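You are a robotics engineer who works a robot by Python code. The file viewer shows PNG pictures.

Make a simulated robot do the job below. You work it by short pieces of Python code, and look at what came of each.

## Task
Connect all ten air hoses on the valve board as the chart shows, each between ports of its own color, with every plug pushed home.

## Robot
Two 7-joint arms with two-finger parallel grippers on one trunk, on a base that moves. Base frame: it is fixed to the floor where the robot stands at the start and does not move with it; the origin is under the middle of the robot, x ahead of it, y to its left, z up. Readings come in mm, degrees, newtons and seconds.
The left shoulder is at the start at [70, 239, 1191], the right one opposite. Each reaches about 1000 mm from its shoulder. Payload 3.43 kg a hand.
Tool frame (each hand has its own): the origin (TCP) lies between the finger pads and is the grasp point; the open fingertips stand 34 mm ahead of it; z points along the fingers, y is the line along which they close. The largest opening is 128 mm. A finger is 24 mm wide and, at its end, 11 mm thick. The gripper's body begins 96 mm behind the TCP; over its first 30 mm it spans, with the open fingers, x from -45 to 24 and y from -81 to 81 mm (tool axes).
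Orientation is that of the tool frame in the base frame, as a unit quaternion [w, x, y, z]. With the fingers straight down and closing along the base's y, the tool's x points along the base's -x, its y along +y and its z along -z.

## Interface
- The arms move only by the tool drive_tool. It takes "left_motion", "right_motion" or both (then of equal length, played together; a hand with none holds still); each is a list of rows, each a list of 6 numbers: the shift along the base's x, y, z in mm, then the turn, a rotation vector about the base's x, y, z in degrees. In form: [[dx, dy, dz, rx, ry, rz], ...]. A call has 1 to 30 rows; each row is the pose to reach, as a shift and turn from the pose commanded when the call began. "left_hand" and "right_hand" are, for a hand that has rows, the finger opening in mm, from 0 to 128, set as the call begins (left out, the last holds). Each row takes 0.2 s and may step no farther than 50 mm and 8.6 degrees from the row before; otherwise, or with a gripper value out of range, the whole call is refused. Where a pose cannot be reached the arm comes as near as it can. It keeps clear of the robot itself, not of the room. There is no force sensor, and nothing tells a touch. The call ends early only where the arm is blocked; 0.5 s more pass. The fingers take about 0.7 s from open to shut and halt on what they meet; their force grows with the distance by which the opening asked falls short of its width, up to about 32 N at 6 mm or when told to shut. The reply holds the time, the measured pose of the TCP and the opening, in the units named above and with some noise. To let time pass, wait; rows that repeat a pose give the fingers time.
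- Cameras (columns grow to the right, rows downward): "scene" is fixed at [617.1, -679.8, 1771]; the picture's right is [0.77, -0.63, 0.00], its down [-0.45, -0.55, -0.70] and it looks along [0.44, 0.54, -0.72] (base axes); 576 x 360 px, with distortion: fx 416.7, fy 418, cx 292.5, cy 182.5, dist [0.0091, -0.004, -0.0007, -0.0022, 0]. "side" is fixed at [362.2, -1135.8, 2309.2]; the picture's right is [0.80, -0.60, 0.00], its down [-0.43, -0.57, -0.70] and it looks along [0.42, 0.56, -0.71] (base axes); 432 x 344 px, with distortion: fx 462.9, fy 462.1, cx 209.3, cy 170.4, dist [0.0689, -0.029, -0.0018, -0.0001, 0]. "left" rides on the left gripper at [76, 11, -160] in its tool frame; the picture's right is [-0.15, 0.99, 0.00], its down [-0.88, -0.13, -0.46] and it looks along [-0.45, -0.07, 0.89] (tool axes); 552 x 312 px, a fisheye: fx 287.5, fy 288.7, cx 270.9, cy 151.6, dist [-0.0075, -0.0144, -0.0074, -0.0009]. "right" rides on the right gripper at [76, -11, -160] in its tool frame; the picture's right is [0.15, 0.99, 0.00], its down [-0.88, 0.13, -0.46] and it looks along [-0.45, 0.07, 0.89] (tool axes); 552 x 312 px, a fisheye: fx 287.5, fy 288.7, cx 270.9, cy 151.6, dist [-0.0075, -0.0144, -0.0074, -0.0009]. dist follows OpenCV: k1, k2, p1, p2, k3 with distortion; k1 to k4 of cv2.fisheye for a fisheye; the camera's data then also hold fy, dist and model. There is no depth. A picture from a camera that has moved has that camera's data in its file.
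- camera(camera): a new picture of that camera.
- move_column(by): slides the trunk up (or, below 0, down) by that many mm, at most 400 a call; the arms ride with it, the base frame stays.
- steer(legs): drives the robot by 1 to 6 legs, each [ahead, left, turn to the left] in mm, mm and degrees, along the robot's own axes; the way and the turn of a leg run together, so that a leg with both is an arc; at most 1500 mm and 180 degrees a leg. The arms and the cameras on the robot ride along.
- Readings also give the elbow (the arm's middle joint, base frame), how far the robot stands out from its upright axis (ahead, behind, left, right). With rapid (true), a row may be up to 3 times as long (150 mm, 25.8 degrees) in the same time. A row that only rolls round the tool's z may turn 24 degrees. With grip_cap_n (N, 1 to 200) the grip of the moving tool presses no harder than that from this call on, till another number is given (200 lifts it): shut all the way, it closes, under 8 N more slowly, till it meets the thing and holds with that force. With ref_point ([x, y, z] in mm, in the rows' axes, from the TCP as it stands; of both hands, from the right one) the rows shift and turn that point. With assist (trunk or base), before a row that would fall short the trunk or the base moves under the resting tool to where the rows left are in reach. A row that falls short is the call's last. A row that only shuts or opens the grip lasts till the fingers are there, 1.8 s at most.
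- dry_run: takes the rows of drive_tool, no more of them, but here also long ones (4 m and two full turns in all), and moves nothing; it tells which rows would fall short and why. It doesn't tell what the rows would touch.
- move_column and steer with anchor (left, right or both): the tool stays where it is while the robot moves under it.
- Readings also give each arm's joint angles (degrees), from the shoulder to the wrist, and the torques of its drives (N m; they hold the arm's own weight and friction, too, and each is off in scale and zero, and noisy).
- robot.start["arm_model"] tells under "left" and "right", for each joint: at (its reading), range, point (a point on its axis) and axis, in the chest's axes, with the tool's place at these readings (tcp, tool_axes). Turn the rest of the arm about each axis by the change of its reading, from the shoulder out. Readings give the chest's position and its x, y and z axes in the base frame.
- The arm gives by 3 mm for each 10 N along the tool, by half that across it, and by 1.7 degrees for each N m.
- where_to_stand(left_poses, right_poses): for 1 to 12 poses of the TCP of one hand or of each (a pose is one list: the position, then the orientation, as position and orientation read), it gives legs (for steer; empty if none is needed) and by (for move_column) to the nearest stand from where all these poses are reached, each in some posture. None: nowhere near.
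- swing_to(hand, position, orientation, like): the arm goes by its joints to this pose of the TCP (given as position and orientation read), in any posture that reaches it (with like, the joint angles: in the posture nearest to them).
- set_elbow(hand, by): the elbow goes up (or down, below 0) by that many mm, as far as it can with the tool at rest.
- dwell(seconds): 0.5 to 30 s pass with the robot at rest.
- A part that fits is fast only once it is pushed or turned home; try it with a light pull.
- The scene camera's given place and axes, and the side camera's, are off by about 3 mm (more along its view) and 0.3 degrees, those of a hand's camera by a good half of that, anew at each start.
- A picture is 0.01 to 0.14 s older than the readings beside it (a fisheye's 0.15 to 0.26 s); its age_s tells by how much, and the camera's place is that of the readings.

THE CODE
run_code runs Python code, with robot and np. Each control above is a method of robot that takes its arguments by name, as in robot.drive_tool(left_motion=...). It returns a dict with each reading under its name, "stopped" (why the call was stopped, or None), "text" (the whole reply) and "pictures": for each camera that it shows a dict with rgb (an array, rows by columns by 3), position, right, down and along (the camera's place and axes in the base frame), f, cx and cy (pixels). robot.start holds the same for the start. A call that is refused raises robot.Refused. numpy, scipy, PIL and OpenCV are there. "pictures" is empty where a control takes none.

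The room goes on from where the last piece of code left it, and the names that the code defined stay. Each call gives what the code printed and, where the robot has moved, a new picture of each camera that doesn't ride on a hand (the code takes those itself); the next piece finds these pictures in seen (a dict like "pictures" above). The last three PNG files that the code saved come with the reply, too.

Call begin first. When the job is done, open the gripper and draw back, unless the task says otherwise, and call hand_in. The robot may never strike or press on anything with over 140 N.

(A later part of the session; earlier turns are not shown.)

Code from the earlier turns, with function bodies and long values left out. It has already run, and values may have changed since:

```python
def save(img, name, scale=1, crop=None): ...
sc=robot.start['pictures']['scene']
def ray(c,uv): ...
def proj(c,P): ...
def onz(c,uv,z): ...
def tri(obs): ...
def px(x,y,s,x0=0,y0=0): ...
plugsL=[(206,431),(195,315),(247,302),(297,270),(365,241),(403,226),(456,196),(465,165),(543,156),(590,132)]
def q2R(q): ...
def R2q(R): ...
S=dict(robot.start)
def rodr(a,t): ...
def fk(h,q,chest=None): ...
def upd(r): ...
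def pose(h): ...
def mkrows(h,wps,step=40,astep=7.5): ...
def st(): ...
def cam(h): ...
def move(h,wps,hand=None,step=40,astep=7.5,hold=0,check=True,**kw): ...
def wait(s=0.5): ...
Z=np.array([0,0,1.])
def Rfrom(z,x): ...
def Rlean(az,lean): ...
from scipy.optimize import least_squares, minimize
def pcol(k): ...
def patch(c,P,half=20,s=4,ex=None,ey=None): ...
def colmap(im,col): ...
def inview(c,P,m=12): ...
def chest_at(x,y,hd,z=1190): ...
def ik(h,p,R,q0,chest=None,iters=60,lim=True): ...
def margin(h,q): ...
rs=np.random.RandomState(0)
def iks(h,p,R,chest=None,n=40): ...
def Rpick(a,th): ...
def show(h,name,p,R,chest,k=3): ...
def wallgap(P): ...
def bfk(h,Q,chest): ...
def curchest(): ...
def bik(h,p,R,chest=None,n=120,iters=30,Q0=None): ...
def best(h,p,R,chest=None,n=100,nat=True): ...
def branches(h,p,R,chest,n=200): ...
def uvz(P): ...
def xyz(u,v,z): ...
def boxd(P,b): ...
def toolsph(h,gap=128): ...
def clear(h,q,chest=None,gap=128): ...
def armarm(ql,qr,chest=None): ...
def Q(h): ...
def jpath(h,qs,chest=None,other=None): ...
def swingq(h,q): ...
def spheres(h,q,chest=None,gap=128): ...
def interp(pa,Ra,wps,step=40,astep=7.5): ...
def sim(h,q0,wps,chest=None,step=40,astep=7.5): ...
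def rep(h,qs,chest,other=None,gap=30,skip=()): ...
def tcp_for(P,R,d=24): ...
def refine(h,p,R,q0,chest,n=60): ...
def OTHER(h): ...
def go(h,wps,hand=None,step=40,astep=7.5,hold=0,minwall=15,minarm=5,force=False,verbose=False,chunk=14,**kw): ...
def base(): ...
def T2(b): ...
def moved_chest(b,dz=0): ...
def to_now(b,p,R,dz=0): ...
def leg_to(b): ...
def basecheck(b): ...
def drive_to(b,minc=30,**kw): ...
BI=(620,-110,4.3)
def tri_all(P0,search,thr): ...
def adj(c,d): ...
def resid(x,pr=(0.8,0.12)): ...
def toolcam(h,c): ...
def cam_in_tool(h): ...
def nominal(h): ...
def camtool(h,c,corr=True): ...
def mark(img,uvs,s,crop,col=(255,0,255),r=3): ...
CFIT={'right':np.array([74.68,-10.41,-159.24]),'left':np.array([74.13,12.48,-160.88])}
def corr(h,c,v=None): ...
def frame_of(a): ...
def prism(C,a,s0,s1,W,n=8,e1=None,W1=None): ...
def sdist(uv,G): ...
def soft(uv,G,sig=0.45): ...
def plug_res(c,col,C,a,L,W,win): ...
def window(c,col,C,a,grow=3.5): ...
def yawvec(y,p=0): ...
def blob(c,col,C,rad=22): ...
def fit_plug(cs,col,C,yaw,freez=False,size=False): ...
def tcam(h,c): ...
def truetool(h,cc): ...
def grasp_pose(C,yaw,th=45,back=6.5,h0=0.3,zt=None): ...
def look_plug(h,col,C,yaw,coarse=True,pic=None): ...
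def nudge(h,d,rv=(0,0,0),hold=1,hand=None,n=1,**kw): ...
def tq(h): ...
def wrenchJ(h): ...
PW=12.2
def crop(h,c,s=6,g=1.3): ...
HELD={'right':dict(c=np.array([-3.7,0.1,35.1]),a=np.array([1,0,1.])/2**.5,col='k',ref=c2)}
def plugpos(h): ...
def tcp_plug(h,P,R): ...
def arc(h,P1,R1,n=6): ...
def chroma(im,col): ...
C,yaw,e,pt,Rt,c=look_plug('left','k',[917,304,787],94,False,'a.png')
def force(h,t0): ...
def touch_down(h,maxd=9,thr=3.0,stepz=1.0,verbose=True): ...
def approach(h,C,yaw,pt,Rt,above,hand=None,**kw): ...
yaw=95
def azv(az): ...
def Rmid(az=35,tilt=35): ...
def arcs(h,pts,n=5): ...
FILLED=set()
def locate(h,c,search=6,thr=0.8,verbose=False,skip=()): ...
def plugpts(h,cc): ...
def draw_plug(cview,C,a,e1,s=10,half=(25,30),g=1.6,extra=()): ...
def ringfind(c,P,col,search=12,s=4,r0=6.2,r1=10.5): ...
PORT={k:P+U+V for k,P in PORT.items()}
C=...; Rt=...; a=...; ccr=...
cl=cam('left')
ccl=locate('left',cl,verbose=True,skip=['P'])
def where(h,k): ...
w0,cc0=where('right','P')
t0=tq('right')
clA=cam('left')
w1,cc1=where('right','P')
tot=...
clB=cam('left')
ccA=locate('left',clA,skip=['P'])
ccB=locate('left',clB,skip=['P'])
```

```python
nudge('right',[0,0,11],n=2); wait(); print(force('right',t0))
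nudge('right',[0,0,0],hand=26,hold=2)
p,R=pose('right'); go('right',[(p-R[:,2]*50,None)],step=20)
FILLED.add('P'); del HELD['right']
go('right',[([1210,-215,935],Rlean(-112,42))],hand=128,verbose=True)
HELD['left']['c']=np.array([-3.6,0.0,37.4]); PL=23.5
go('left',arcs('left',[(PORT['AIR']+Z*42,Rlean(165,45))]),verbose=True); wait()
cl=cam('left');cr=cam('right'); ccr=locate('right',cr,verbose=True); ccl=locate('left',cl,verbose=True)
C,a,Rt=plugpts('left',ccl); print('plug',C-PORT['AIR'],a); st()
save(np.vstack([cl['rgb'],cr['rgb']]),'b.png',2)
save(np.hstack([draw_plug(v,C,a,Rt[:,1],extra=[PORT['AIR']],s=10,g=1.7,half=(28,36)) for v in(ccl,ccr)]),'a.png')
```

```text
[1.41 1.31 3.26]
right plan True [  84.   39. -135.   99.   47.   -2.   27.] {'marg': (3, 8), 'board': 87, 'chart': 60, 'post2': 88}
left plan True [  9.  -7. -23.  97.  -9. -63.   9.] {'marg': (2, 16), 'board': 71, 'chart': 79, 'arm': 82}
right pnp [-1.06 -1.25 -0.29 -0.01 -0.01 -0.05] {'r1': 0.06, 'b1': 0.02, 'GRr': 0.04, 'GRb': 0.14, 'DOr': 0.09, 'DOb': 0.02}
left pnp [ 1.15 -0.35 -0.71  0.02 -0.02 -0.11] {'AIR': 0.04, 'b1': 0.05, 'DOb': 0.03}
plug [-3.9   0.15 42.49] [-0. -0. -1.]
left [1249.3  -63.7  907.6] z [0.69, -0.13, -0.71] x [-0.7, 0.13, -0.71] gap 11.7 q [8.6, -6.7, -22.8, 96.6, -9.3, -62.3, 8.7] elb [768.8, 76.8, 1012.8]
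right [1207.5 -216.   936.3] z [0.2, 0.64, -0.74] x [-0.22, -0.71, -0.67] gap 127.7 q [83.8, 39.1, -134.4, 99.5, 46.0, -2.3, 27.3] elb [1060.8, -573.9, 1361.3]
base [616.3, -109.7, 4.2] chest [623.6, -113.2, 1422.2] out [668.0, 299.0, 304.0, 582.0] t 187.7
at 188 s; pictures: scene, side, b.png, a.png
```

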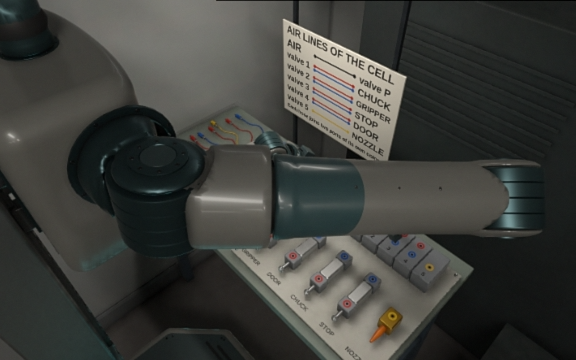

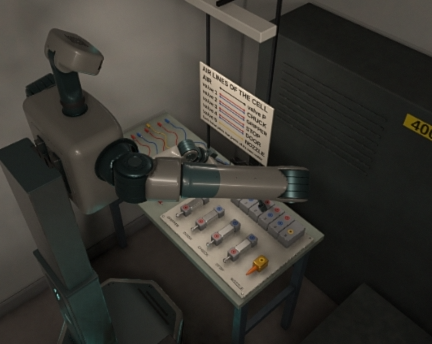

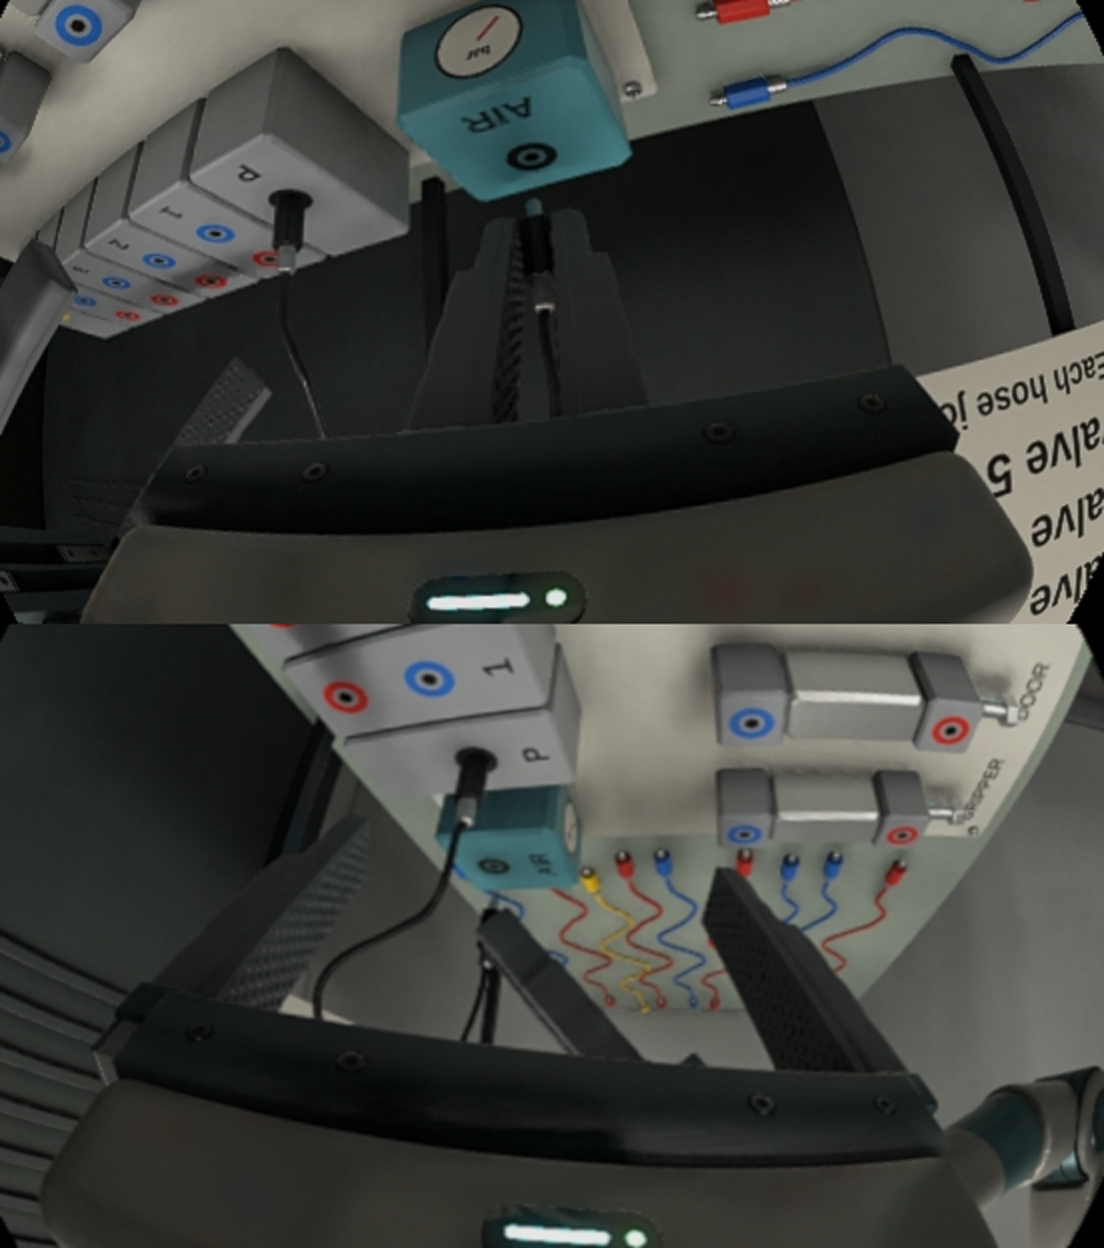

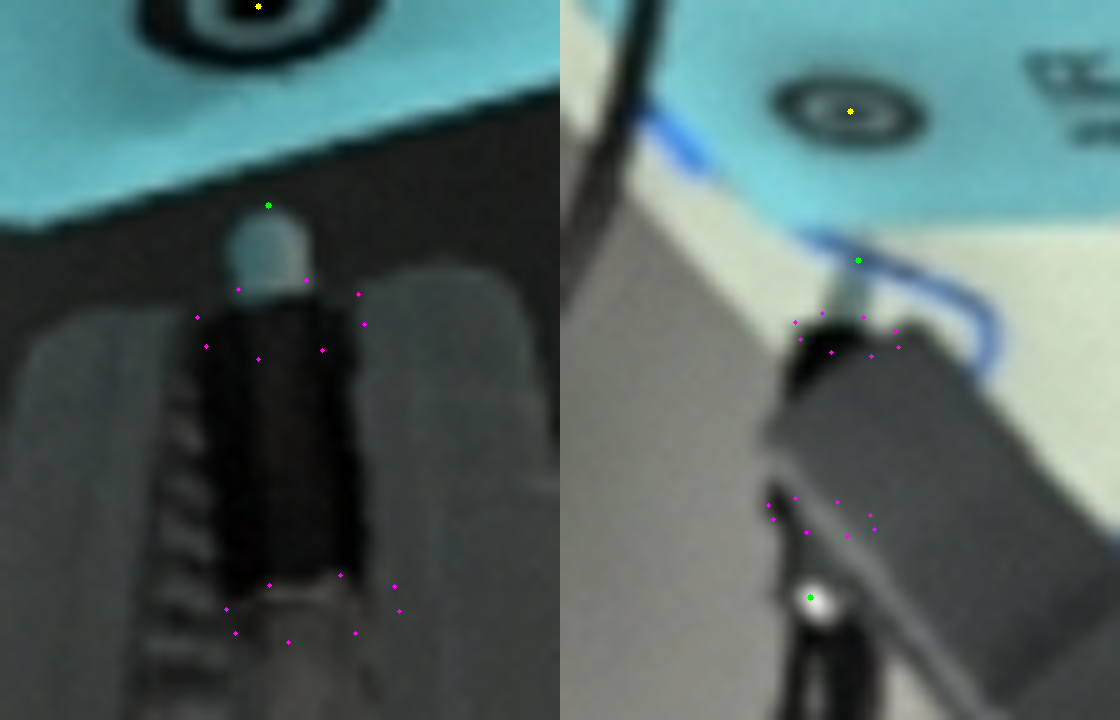

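```python
HELD['left']['c']=np.array([-4.15,0,36.85])
HOME=11.95
def servo(h,k,hgt=26,tol=0.35,n=5):
    for i in range(n):
        w,cc=where(h,k); e=np.array([0,0,hgt])-w
        if np.hypot(*e[:2])<tol and abs(e[2])<1.5: break
        nudge(h,e,n=max(1,int(np.linalg.norm(e)/8)+1)); wait()
    else: w,cc=where(h,k)
    print('servo',i,w,'rings',cc['n']); return w,cc
def push(h,k,fmax=22,verbose=True):
    t0=tq(h); log=[]; w,cc=where(h,k)
    for i in range(26):
        f=force(h,t0); lat=np.clip(f[:2]*0.15,-0.7,0.7)*(np.hypot(*f[:2])>1.5)
        d=2.5 if w[2]>23.5 else 1.5 if w[2]>HOME+1 else 2
        nudge(h,[lat[0],lat[1],-d],hold=2); f=force(h,t0); w,cc=where(h,k)
        log.append(np.r_[w,f])
        if w[2]>18.5 and f[2]>9: print('not entering'); break
        if f[2]>fmax or np.hypot(*f[:2])>12: break
    if verbose:
        for l_ in log: print('  ',l_)
    return w,f,t0,cc
def pull(h,k,t0,w0):
    f=force(h,t0)
    for i in range(10):
        d=np.clip((f[2]+4.5)*0.38,1,5); lat=np.clip(f[:2]*0.15,-0.7,0.7)
        nudge(h,[lat[0],lat[1],d],hold=2); f=force(h,t0); w,cc=where(h,k)
        if f[2]<-3 or w[2]>w0[2]+1: break
    print('pull',f,'height',w[2].round(2),'was',w0[2].round(2))
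    ok=f[2]<-3 and w[2]<w0[2]+0.5
    nudge(h,[f[0]*0.15,f[1]*0.15,f[2]*0.4-0.3],hold=2)
    return ok
w,cc=servo('left','AIR')
w,f,t0,cc=push('left','AIR')
ccr=locate('right',cam('right')); C,a,Rt=plugpts('left',cc)
save(np.hstack([draw_plug(v,C,a,Rt[:,1],extra=[PORT['AIR']],s=10,g=1.7,half=(28,36)) for v in(cc,ccr)]),'a.png')
```

```text
servo 1 [-0.13 -0.11 26.44] rings 2
   [-0.38 -0.16 23.71  0.56  0.07  0.54]
   [-0.81  0.29 21.95  1.87 -0.08  0.02]
   [-0.35  0.41 21.14  0.4   0.23  2.92]
   [-0.38  0.37 19.88  1.39  0.13  3.18]
   [-0.34  0.67 19.48 -0.6   0.55  5.97]
   [-0.46  0.45 18.27 -0.67  0.6   6.17]
   [-0.47  0.47 17.63 -0.48  1.24  7.82]
   [-0.49  0.4  17.07 -1.61  1.5   9.49]
   [-0.52  0.43 16.6  -2.85  1.5  12.03]
   [-0.52  0.48 16.12 -3.74  1.1  14.82]
   [-0.45  0.44 13.7   1.03  0.26  8.85]
   [-0.46  0.48 12.85 -3.24  0.85 12.45]
   [-0.69  0.7  12.75  2.79  0.38 11.22]
   [-0.14 -0.71 11.6  -1.02  0.91 16.03]
   [-0.46  0.2  12.17 -2.23  0.55 19.68]
   [-0.48 -0.49 11.9  -0.86  0.69 21.72]
   [-0.22 -0.24 11.9  -5.91  2.75 30.13]
at 202 s; pictures: scene, side, a.png
```

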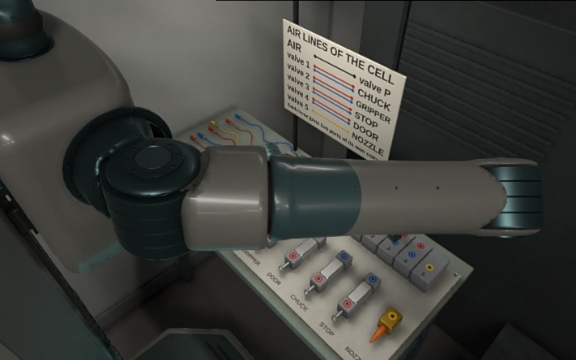

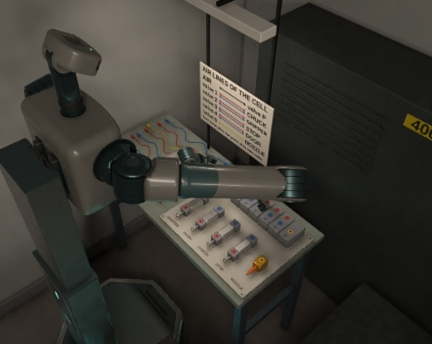

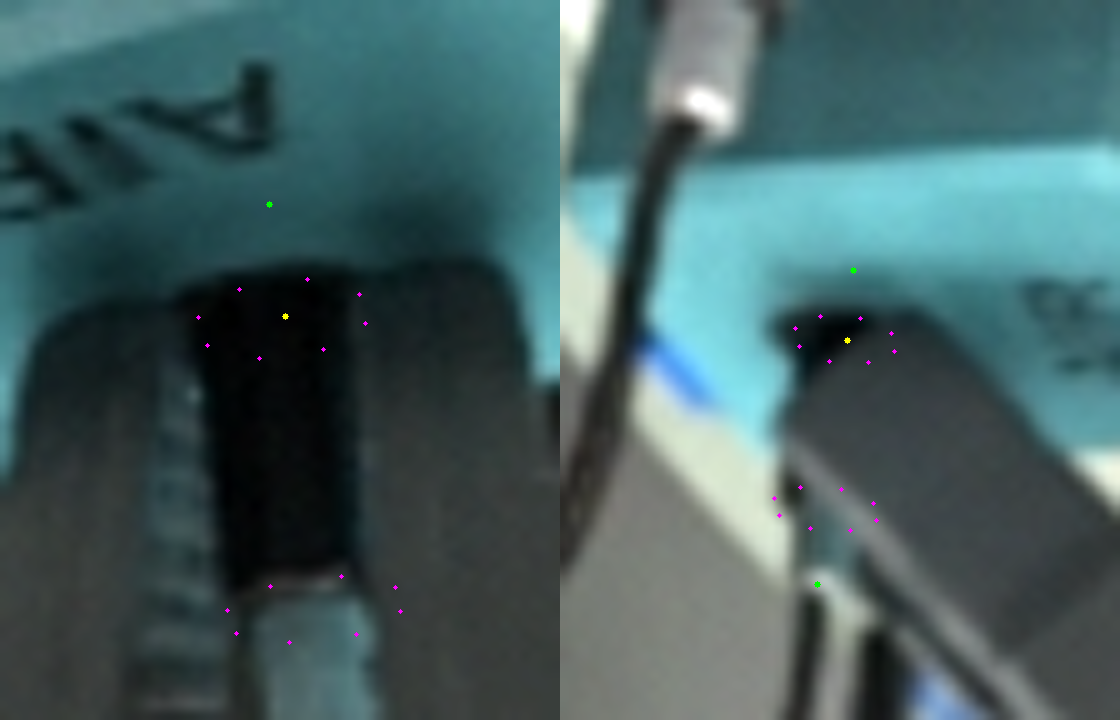

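```python
ok=pull('left','AIR',t0,w); print(ok)
def release(h,k,back=55,op=26):
    nudge(h,[0,0,0],hand=op,hold=2)
    p,R=pose(h); go(h,[(p-R[:,2]*back,None)],step=20)
    FILLED.add(k); HELD.pop(h,None)
if ok:
    release('left','AIR')
    go('left',[([1120,-20,980],Rlean(160,55))],hand=128,verbose=True)
    go('right',[([1130,-330,1000],Rlean(-125,45))],verbose=True)
    upd(robot.set_elbow(hand='right',by=-100)); wait(); st()
    cl=cam('left');cr=cam('right'); save(np.vstack([cl['rgb'],cr['rgb']]),'b.png',2)
```

```text
pull [ 6.65 -1.93 -4.23] height 11.23 was 11.9
True
left plan True [ -8.   4. -24. 126.  -5. -62.   5.] {'marg': (4, 18)}
right plan True [  76.   68. -119.  121.   37.  -15.   28.] {'marg': (3, 18)}
left [1121.6  -18.5  981.5] z [0.79, -0.22, -0.57] x [-0.55, 0.15, -0.82] gap 127.6 q [-8.3, 3.9, -24.3, 126.1, -4.6, -61.9, 5.1] elb [638.5, 144.1, 995.0]
right [1128.9 -330.8 1000. ] z [0.36, 0.61, -0.71] x [-0.36, -0.61, -0.71] gap 127.7 q [28.6, 67.8, -60.6, 121.2, 62.1, -31.7, -7.4] elb [834.4, -723.8, 1262.5]
base [616.3, -109.7, 4.2] chest [620.7, -113.3, 1422.9] out [574.0, 299.0, 327.0, 709.0] t 214.1
at 214 s; pictures: scene, side, b.png
```

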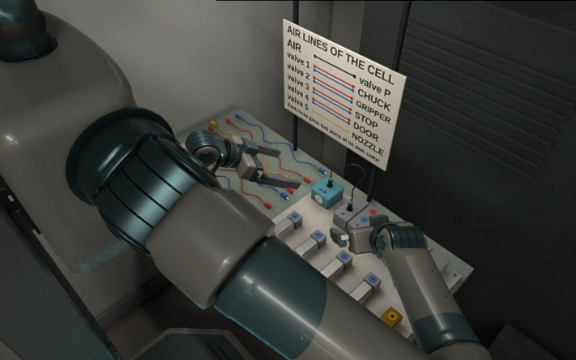

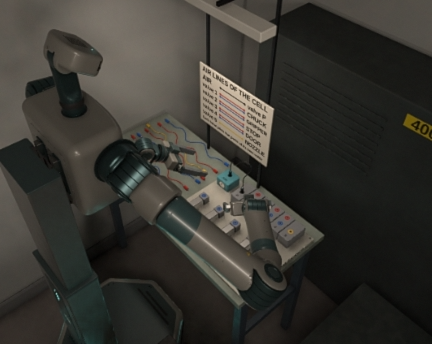

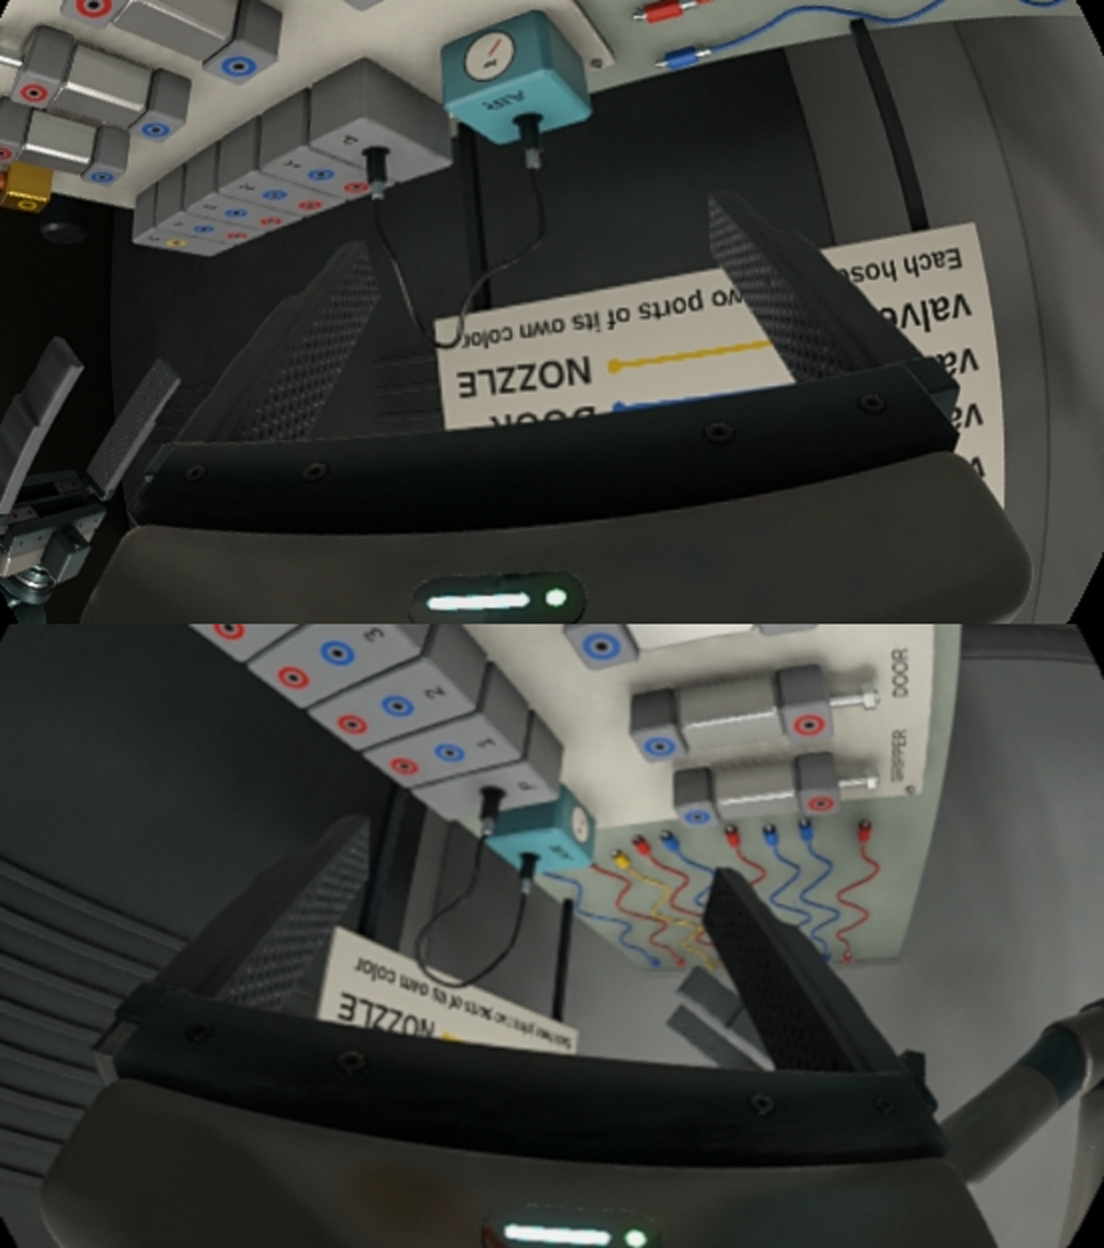

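```python
B1=(450,-90,6)
QW=np.array([32,-6,-22,113,-28,-82,-68.])
def BPof(x): 
    xb=min(x-460,700); return (xb,17+(xb-467)*0.066,18.4)
def elbow_in():
    for i in range(4):
        if Q('left')[1]<-3: break
        e=S['left_elbow'][2]; upd(robot.set_elbow(hand='left',by=-70))
        if e-S['left_elbow'][2]<5: break
def to_pick(x):
    drive_to(B1)
    BP=BPof(x)
    go('right',[to_now(BP,[min(x,1150)-30,-110,1110],Rlean(-105,15))],hand=36,verbose=True)
    p,R,_,_=fk('left',QW)
    go('left',[(p,R)],hand=36,verbose=True); elbow_in()
    print(basecheck(BP)); drive_to(BP,minc=25)
RPOS={1:[974,35,787],2:[1034.3,27,787],3:[1070,32.5,787],4:[1108,30,787],5:[1173,29.5,787],6:[1204.7,33.5,787],7:[1236,61,787],8:[1276.7,34,787],9:[1345,36,787]}
go('right',[([1100,-330,1110],Rlean(-125,40))],verbose=True)
to_pick(1034); st()
def hoverR(i,hgt=40):
    pg,Rg=grasp_pose(RPOS[i],-86)
    go('right',[(pg+np.array([0,-30,170]),Rlean(-92,-15)),(pg+Z*hgt,Rg)],hand=36,verbose=True); wait()
hoverR(2)
C,yaw,e,pt,Rt,c=look_plug('right','b',RPOS[2],-86,8,'a.png'); print(C,yaw,e); st()
```

```text
right plan True [ 37.  74. -55. 136.  67. -48.   4.] {'marg': (4, 8)}
right plan False [ 46.  69. -59. 143.  70. -82.  13.] {'marg': (4, 1)}
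Traceback (most recent call last):
  File "code60", line 20, in <module>
    to_pick(1034); st()
    ~~~~~~~^^^^^^
  File "code60", line 14, in to_pick
    go('right',[to_now(BP,[min(x,1150)-30,-110,1110],Rlean(-105,15))],hand=36,verbose=True)
    ~~^^^^^^^^^^^^^^^^^^^^^^^^^^^^^^^^^^^^^^^^^^^^^^^^^^^^^^^^^^^^^^^^^^^^^^^^^^^^^^^^^^^^^
  File "code27", line 22, in go
    if first or 'row' in d['text']: raise RuntimeError(d['text'])
                                    ^^^^^^^^^^^^^^^^^^^^^^^^^^^^^
RuntimeError: right hand would fall short: row 3, 4 (row 3: joint 4 at its end (1 is at the shoulder); short by 10.0 mm and 2.0 degrees; the last pose is in reach with the trunk moved by -250.0 mm; with assist the robot looks for a place from which the rows are in reach)
at 218 s; pictures: scene, side
```

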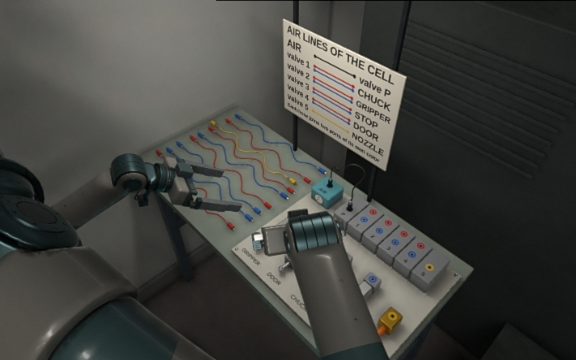

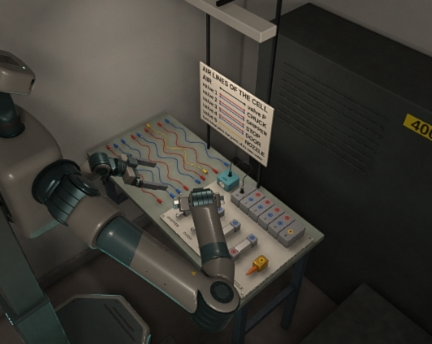

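```python
def right_elbow_to(q3=-112,tol=8):
    for i in range(3):
        q=Q('right')
        if abs(q[2]-q3)<tol: break
        p,R,pts,_=fk('right',q); Qs,P_,mg=bik('right',p,R,None,Q0=q+rs.randn(60,7)*[25,15,25,3,30,15,30])
        if len(Qs)==0: break
        j=np.argmin(np.abs(Qs[:,2]-q3)+0.2*np.abs(Qs[:,0]-q[0])); dz=P_[j,3,2]-pts[3,2]
        if abs(dz)<8: break
        upd(robot.set_elbow(hand='right',by=float(np.clip(dz,-150,150))))
    print('right q',Q('right'),S['right_elbow'])
def to_pick(x,first=True):
    if first: drive_to(B1)
    BP=BPof(x)
    go('right',[to_now(BP,[BP[0]+520,BP[1],1100],Rlean(-100,15))],hand=36,verbose=True)
    p,R,_,_=fk('left',QW)
    go('left',[(p,R)],hand=36,verbose=True); elbow_in()
    print(basecheck(BP)); drive_to(BP,minc=25)
to_pick(1034,False); st()
pg,Rg=grasp_pose(RPOS[2],-86)
qs,ok=sim('right',Q('right'),[(pg+np.array([0,-10,150]),Rlean(-92,-15)),(pg+Z*40,Rg),(pg,Rg)]); print(ok,np.round(qs[::4]),rep('right',qs,None,Q('left')))
```

```text
right plan True [ 56.  45. -64. 127.  70. -90.   8.] {'marg': (4, 9)}
left plan True [ 44.  13. -43. 114. -16. -93. -43.] {'marg': (4, 16)}
{}
left [1234.2  362.9 1257.4] z [0.83, 0.46, -0.33] x [-0.48, 0.88, 0.02] gap 36.1 q [31.2, -8.0, -20.0, 114.3, -28.5, -81.5, -70.9] elb [819.8, 282.6, 1078.0]
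right [1094.7   26.8 1099.8] z [0.03, 0.26, -0.97] x [-0.1, -0.96, -0.26] gap 36.8 q [56.6, 45.3, -64.1, 127.6, 69.4, -89.6, 8.4] elb [1066.6, -363.5, 1255.8]
base [574.1, 19.7, 18.2] chest [578.8, 22.6, 1422.1] out [776.0, 299.0, 305.0, 606.0] t 226.6
False [[  57.   43.  -66.  127.   68.  -92.    9.]
 [  56.   35.  -75.  122.   63. -101.   10.]
 [  55.   26.  -84.  113.   60. -107.   11.]
 [  54.   18.  -91.   99.   58. -112.    9.]
 [  53.    9.  -99.   82.   59. -114.    6.]] {'marg': (6, 1), 'table': 25, 'board': 43, 'arm': 62}
at 227 s; pictures: scene, side
```

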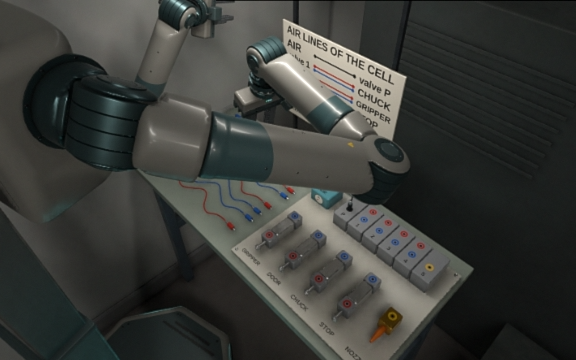

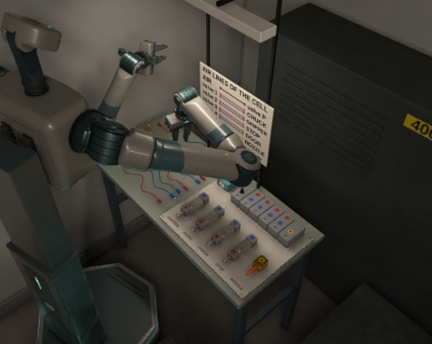

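```python
def hoverR(C,yaw=-86,hgt=40):
    pg,Rg=grasp_pose(C,yaw)
    go('right',[(pg+np.array([0,0,150]),Rlean(-92,0))],hand=36,verbose=True)
    right_elbow_to(-108,6)
    go('right',[(pg+Z*hgt,Rg)],verbose=True); wait()
hoverR(RPOS[2])
C,yaw,e,pt,Rt,c=look_plug('right','b',RPOS[2],-86,8,'a.png'); print(C,yaw,e); st()
```

```text
right plan True [ 50.  33. -79. 120.  56. -96.   8.] {'marg': (4, 17)}
right q [  71.1   32.9 -105.3  120.2   62.6  -77.2   18.7] [1117.2, -265.2, 1294.9]
right plan True [  63.    3. -119.   78.   76. -101.   11.] {'marg': (6, 14), 'table': 67, 'board': 49, 'arm': 65}
[1033.15   28.71  787.  ] -85.45240311684094 0.21007369884188132
left [1232.7  363.9 1258.3] z [0.83, 0.46, -0.33] x [-0.48, 0.88, 0.02] gap 36.1 q [31.3, -8.0, -20.1, 114.5, -28.6, -81.7, -71.0] elb [821.0, 284.0, 1076.8]
right [1033.1   47.5  854.6] z [0.05, -0.71, -0.71] x [0.05, -0.7, 0.71] gap 36.8 q [63.3, 3.3, -118.9, 78.5, 75.1, -101.7, 11.9] elb [1074.5, -61.6, 1213.3]
base [574.1, 19.8, 18.2] chest [579.7, 25.5, 1421.5] out [776.0, 299.0, 307.0, 316.0] t 232.6
at 233 s; pictures: scene, side, a.png
```

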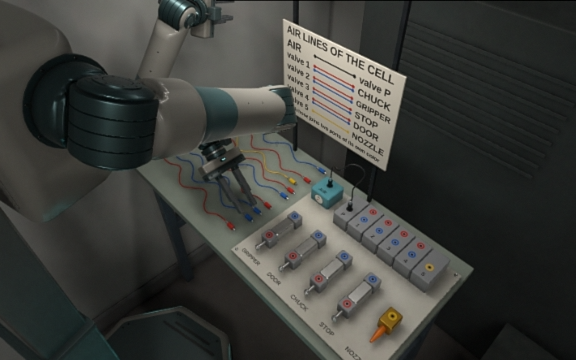

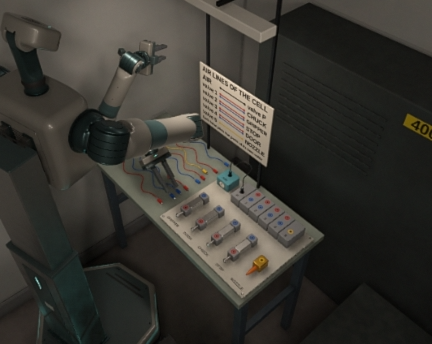

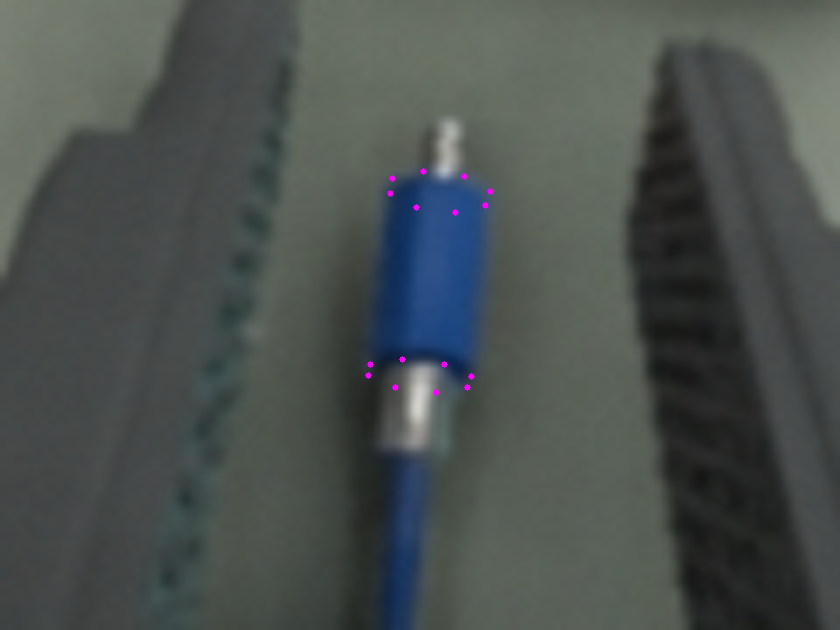

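```python
ZP=786.5; PL=23.0
def grasp_pose(C,yaw,th=45,back=7.5,h0=2.3):
    a=yawvec(yaw); R=Rpick(a,th)
    corner=np.array(C)-a*back+Z*(h0-PW/2)
    return corner-R@np.array([-12,0,34.]),R
def boxpts(lo,hi): return np.array([[x_,y_,z_] for x_ in(lo[0],hi[0]) for y_ in(lo[1],hi[1]) for z_ in(lo[2],hi[2])],float)
def inhand_fit(h,views,pt,Rt,prior=(0.8,0.3,0.8,1.5),free=None):
    "refine HELD[h] from camera views (same frame as pt,Rt)"
    H=HELD[h]; col=H['col']; g=S[h+'_finger_gap']/2; wins=[]
    for c in views:
        C=pt+Rt@H['c']; a=Rt@H['a']; G,m=window(c,col,C,a,3.0); keep=np.ones(len(G),bool)
        ct=Rt.T@(c['position']-pt)
        for s in(1,-1):
            if ct[1]*s>g:   # this finger can hide the plug
                B=boxpts((-11.5,s*g,-30),(11.5,s*(g+12),36))@Rt.T+pt
                keep&=sdist(proj(c,B),G)>1.0
        wins.append((G[keep],m[keep]))
    e1=Rt[:,1]; c0_=H['c'].copy(); a0=H['a'].copy(); up0=np.cross([0,1,0],a0)
    def model(d):
        c_=c0_+a0*d[0]+np.array([0,1,0])*d[1]+up0*d[2]; t=np.radians(d[3]); return c_,a0*np.cos(t)+up0*np.sin(t)
    def f(d):
        c_,a_=model(d); C=pt+Rt@c_; a=Rt@a_; r=[]
        for c,(G,m) in zip(views,wins):
            if len(G)<30: continue
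            s=soft(proj(c,prism(C,a,-PL/2,PL/2,PW,8,e1)),G); toward=(c['position']-C)@a
            occ=soft(proj(c,prism(C,a,PL/2,PL/2+8,6,12)),G) if toward>0 else soft(proj(c,prism(C,a,-PL/2-10,-PL/2,9,12)),G)
            s=s*(1-occ); A=np.c_[s,np.ones(len(s))]; k=np.linalg.lstsq(A,m,rcond=None)[0]
            r.append((A@k-m)/(m.std()+1e-6)/0.7)
        return np.r_[np.concatenate(r),d/np.array(prior)]
    s=least_squares(f,np.zeros(4),jac=lambda d:np.stack([(f(d+e*0.05)-f(d-e*0.05))/0.1 for e in np.eye(4)],1),max_nfev=20)
    return s.x,model(s.x),float(np.sqrt(np.mean(s.fun**2))*0.7)
def grab(h,col,C,yaw,pt,Rt,op=25,th=45):
    approach(h,C,yaw,pt,Rt,16,hand=op,th=th); wait()
    C,yaw,e,pt,Rt,c=look_plug(h,col,C,yaw,False); print('fit',C,round(yaw,1),round(e,2))
    approach(h,C,yaw,pt,Rt,4.5,th=th); wait()
    C,yaw,e,pt,Rt,c=look_plug(h,col,C,yaw,False); d=grasp_pose(C,yaw,th)[0]-pt; print('to go',d,round(e,2))
    nudge(h,[d[0],d[1],-0.5])
    fz,t0=touch_down(h,9,thr=2.5)
    nudge(h,[0,0,float(np.clip(fz*0.35,0.5,2.5))]); wait()
    C,yaw,e,pt,Rt,c0=look_plug(h,col,C,yaw,False); ct=Rt.T@(C-pt); at=Rt.T@yawvec(yaw); print('in tool',ct,at,'force',force(h,t0))
    nudge(h,[0,0,0],hand=0,hold=4); wait()
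    a=np.array([at[0],0,at[2]]); a/=np.linalg.norm(a); up=np.array([a[2],0,-a[0]])
    cc=CFIT[h]; r_=ct-cc; lam=(UPD[h]-(cc-np.array([-12,0,34]))@up)/(r_@up); c_=cc+lam*r_; c_[1]=0.05
    HELD[h]=dict(c=c_,a=a,col=col)
    nudge(h,[0,0,25],n=2); wait(); c2=cam(h); HELD[h]['ref']=c2
    d,(c1,a1),e=inhand_fit(h,[tcam(h,c2)],np.zeros(3),np.eye(3),prior=(1.5,0.3,0.05,0.1))
    HELD[h]['c']=c1; print('gap',S[h+'_finger_gap'],'held',c1,a,'d',d,round(e,2))
    return np.hstack([crop(h,c0,5,1.4),draw_plug(tcam(h,c2),c1,a,np.array([0,1.,0]),s=10,g=1.4)])
UPD={'right':3.9,'left':3.7}
im=grab('right','b',C,yaw,pt,Rt); save(im,'a.png')
```

```text
fit [1034.26   27.94  786.5 ] -85.3 0.23
to go [ 0.4   0.94 -2.94] 0.2
touch [(814.5, 0.5), (814.4, -0.2), (813.3, 0.1), (813.1, 2.5), (813.1, 5.3)]
in tool [-2.8  -0.15 36.89] [0.71 0.   0.7 ] force [-0.03  0.33  0.08]
gap 11.8 held [-3.34 -0.18 37.09] [0.71 0.   0.7 ] d [-0.47 -0.23 -0.    0.01] 0.5
at 243 s; pictures: scene, side, a.png
```

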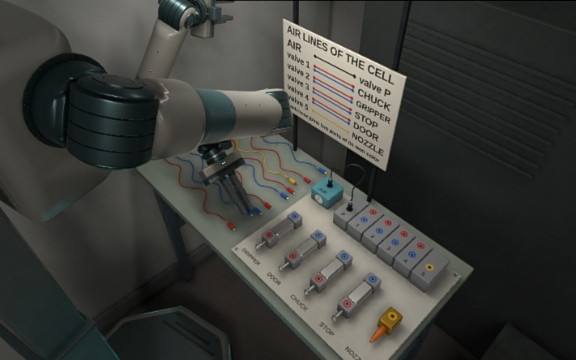

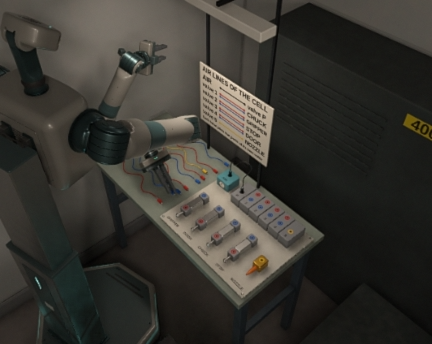

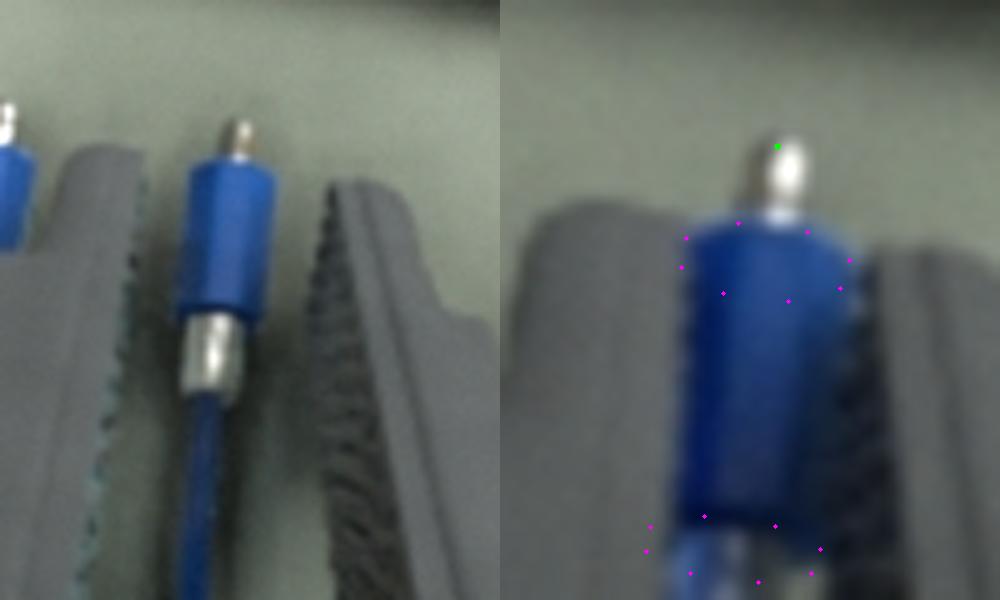

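```python
HELD['right']['c']=HELD['right']['c']+0.47*HELD['right']['a']+np.array([0,0.23,0])
LPOS={i:onz(sc,px(*b,5,120,90),786.5)+np.array([4,-10,0]) for i,b in enumerate(plugsL)}
print({k:np.round(v) for k,v in LPOS.items()})
def hoverL(C,yaw=94,hgt=40,th=45):
    pg,Rg=grasp_pose(C,yaw,th)
    go('left',[(pg+np.array([90,-50,270]),Rpick(yawvec(55),48)),(pg+np.array([15,-15,110]),Rpick(yawvec(yaw-12),th)),(pg+Z*hgt,Rg)],hand=36,verbose=True); wait()
go('right',arcs('right',[([1030,75,822],Rlean(-92,5))]),verbose=True)
hoverL(LPOS[2]+np.array([0,-5,0]))
C,yaw,e,pt,Rt,c=look_plug('left','b',LPOS[2],94,16,'a.png'); print(C,yaw,e); st(); save(c['rgb'],'b.png',2)
```

```text
{0: array([907., 357., 787.]), 1: array([955., 468., 786.]), 2: array([990., 457., 786.]), 3: array([1034.,  466.,  787.]), 4: array([1089.,  464.,  786.]), 5: array([1119.,  461.,  786.]), 6: array([1169.,  467.,  787.]), 7: array([1194.,  495.,  786.]), 8: array([1246.,  467.,  786.]), 9: array([1291.,  469.,  786.])}
right plan True [  63.   30. -110.  108.   53.  -64.   16.] {'marg': (6, 19), 'table': 56, 'board': 50, 'arm': 83}
left plan False [  10.    2.  -26.   91.  -39. -105.  -88.] {'marg': (6, 1), 'table': 68, 'wall': 35, 'arm': 87}
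[995.52 459.57 786.5 ] 95.01087587234154 0.21235893007040677
left [990.6 430.8 854.8] z [-0.05, 0.7, -0.71] x [-0.05, 0.71, 0.7] gap 36.1 q [6.6, -7.9, -13.1, 90.7, -51.2, -95.0, -96.9] elb [663.4, 235.2, 1004.1]
right [1029.7   69.2  858.7] z [-0.0, 0.09, -1.0] x [0.04, -1.0, -0.09] gap 11.8 q [62.3, 30.0, -109.0, 108.2, 53.0, -64.4, 16.1] elb [1094.1, -252.7, 1233.2]
base [574.1, 19.7, 18.2] chest [578.9, 23.2, 1421.7] out [573.0, 299.0, 306.0, 504.0] t 251.2
at 251 s; pictures: scene, side, a.png, b.png
```

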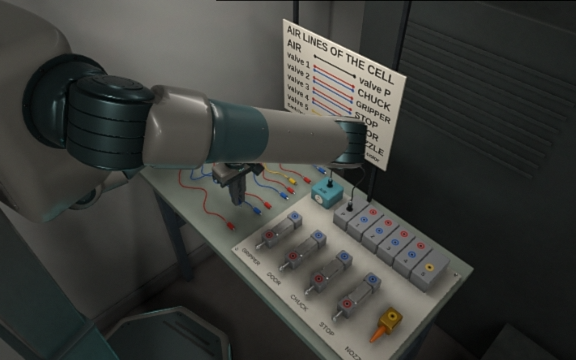

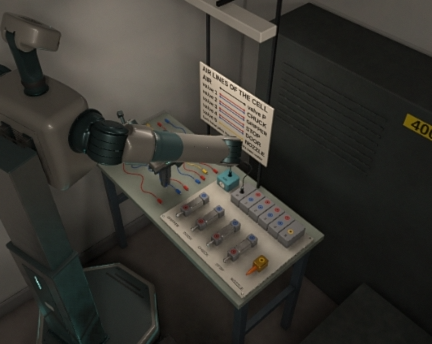

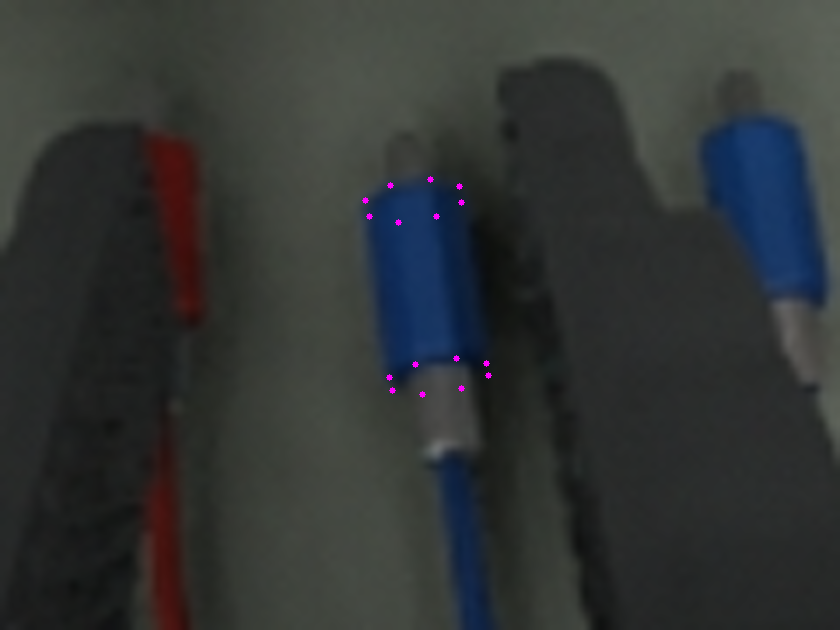

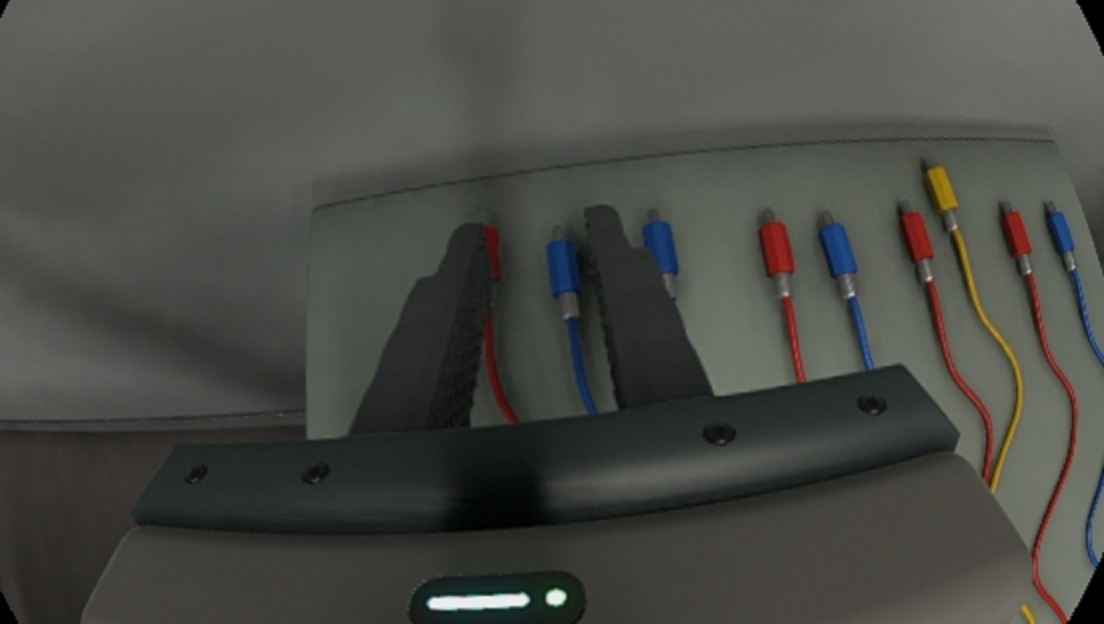

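```python
def grab(h,col,C,yaw,pt,Rt,op=24,th=45):
    approach(h,C,yaw,pt,Rt,16,hand=op,th=th); wait()
    C,yaw,e,pt,Rt,c=look_plug(h,col,C,yaw,False); print('fit',C,round(yaw,1),round(e,2)); assert e<0.45
    approach(h,C,yaw,pt,Rt,4.5,th=th); wait()
    C,yaw,e,pt,Rt,c=look_plug(h,col,C,yaw,False); d=grasp_pose(C,yaw,th)[0]-pt; print('to go',d,round(e,2)); assert np.hypot(*d[:2])<3.5
    nudge(h,[d[0],d[1],-0.5])
    fz,t0=touch_down(h,9,thr=2.5)
    nudge(h,[0,0,float(np.clip(fz*0.35,0.5,2.5))]); wait()
    C,yaw,e,pt,Rt,c0=look_plug(h,col,C,yaw,False); ct=Rt.T@(C-pt); at=Rt.T@yawvec(yaw); print('in tool',ct,at,'force',force(h,t0),'z',pose(h)[0][2])
    assert pose(h)[0][2]<816.5 or th!=45
    nudge(h,[0,0,0],hand=0,hold=4); wait()
    a=np.array([at[0],0,at[2]]); a/=np.linalg.norm(a); up=np.array([a[2],0,-a[0]])
    cc=CFIT[h]; r_=ct-cc; lam=(UPD[h]-(cc-np.array([-12,0,34]))@up)/(r_@up); c_=cc+lam*r_; c_[1]=0.05
    HELD[h]=dict(c=c_,a=a,col=col)
    nudge(h,[0,0,25],n=2); wait(); c2=cam(h); HELD[h]['ref']=c2
    d,(c1,a1),e=inhand_fit(h,[tcam(h,c2)],np.zeros(3),np.eye(3),prior=(1.5,0.3,0.05,0.1))
    print('gap',S[h+'_finger_gap'],'held',c_,a,'check',d,round(e,2))
    return np.hstack([crop(h,c0,5,1.5),draw_plug(tcam(h,c2),c_,a,np.array([0,1.,0]),s=10,g=1.5)])
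im=grab('left','b',C,yaw,pt,Rt); save(im,'a.png')
def rel(a,l_,z):
    R,p=T2(base()); return p+R@np.array([a,l_,0])+Z*z
def carry(zr=1060,zl=1000):
    L=plugpos('left'); Rp=plugpos('right')
    go('left',arcs('left',[(L+np.array([0,-25,70]),None)]))
    go('right',arcs('right',[(Rp+np.array([0,0,110]),None)]))
    E=rel(545,90,zl); L=plugpos('left')
    go('left',arcs('left',[([(L[0]+E[0])/2+15,(L[1]+E[1])/2+15,930],Rmid(35,38)),(E,Rlean(165,45))]),verbose=True)
    E=rel(490,-150,zr); Rp=plugpos('right')
    go('right',arcs('right',[([Rp[0],Rp[1],1000],None),(E,Rlean(-86,45))]),verbose=True)
    right_elbow_to(-85,8)
    print(plugpos('left'),plugpos('right'),basecheck(BI))
carry(); st()
cl=cam('left');cr=cam('right'); save(np.vstack([cl['rgb'],cr['rgb']]),'b.png',2)
```

```text
fit [995.43 460.25 786.5 ] 95.1 0.19
to go [-0.59 -0.45 -3.72] 0.19
touch [(815.5, 1.0), (813.9, 1.0), (813.6, 0.4), (812.3, 1.5), (812.3, 3.3)]
in tool [-4.94 -0.14 38.33] [0.71 0.01 0.71] force [0.23 0.66 3.02] z 812.3
gap 12.0 held [-4.24  0.05 36.56] [0.71 0.   0.71] check [ 0.23 -0.22  0.    0.02] 0.28
left plan True [ -1. -22.   6. 131.   7. -93. -40.] {'marg': (2, 1), 'arm': 87}
right plan True [ 71.  65. -96. 123.  94. -34. -34.] {'marg': (4, 15)}
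right q [ 62.7  64.9 -85.4 123.1  92.  -38.5 -33. ] [1014.3, -478.4, 1328.1]
[1064.1   276.85 1000.59] [1086.18   31.47 1061.57] {}
left [1035.8  282.2 1023.5] z [0.69, -0.13, -0.71] x [-0.7, 0.13, -0.71] gap 12.0 q [-1.2, -9.0, -4.3, 131.6, 10.6, -90.3, -24.4] elb [612.8, 213.3, 999.6]
right [1090.3    3.1 1085.8] z [-0.1, 0.7, -0.7] x [0.1, -0.7, -0.71] gap 11.8 q [62.7, 64.9, -85.4, 123.1, 92.0, -38.5, -33.0] elb [1014.3, -478.4, 1328.1]
base [574.1, 19.7, 18.2] chest [578.4, 21.8, 1420.7] out [555.0, 299.0, 306.0, 689.0] t 272.3
at 272 s; pictures: scene, side, a.png, b.png
```

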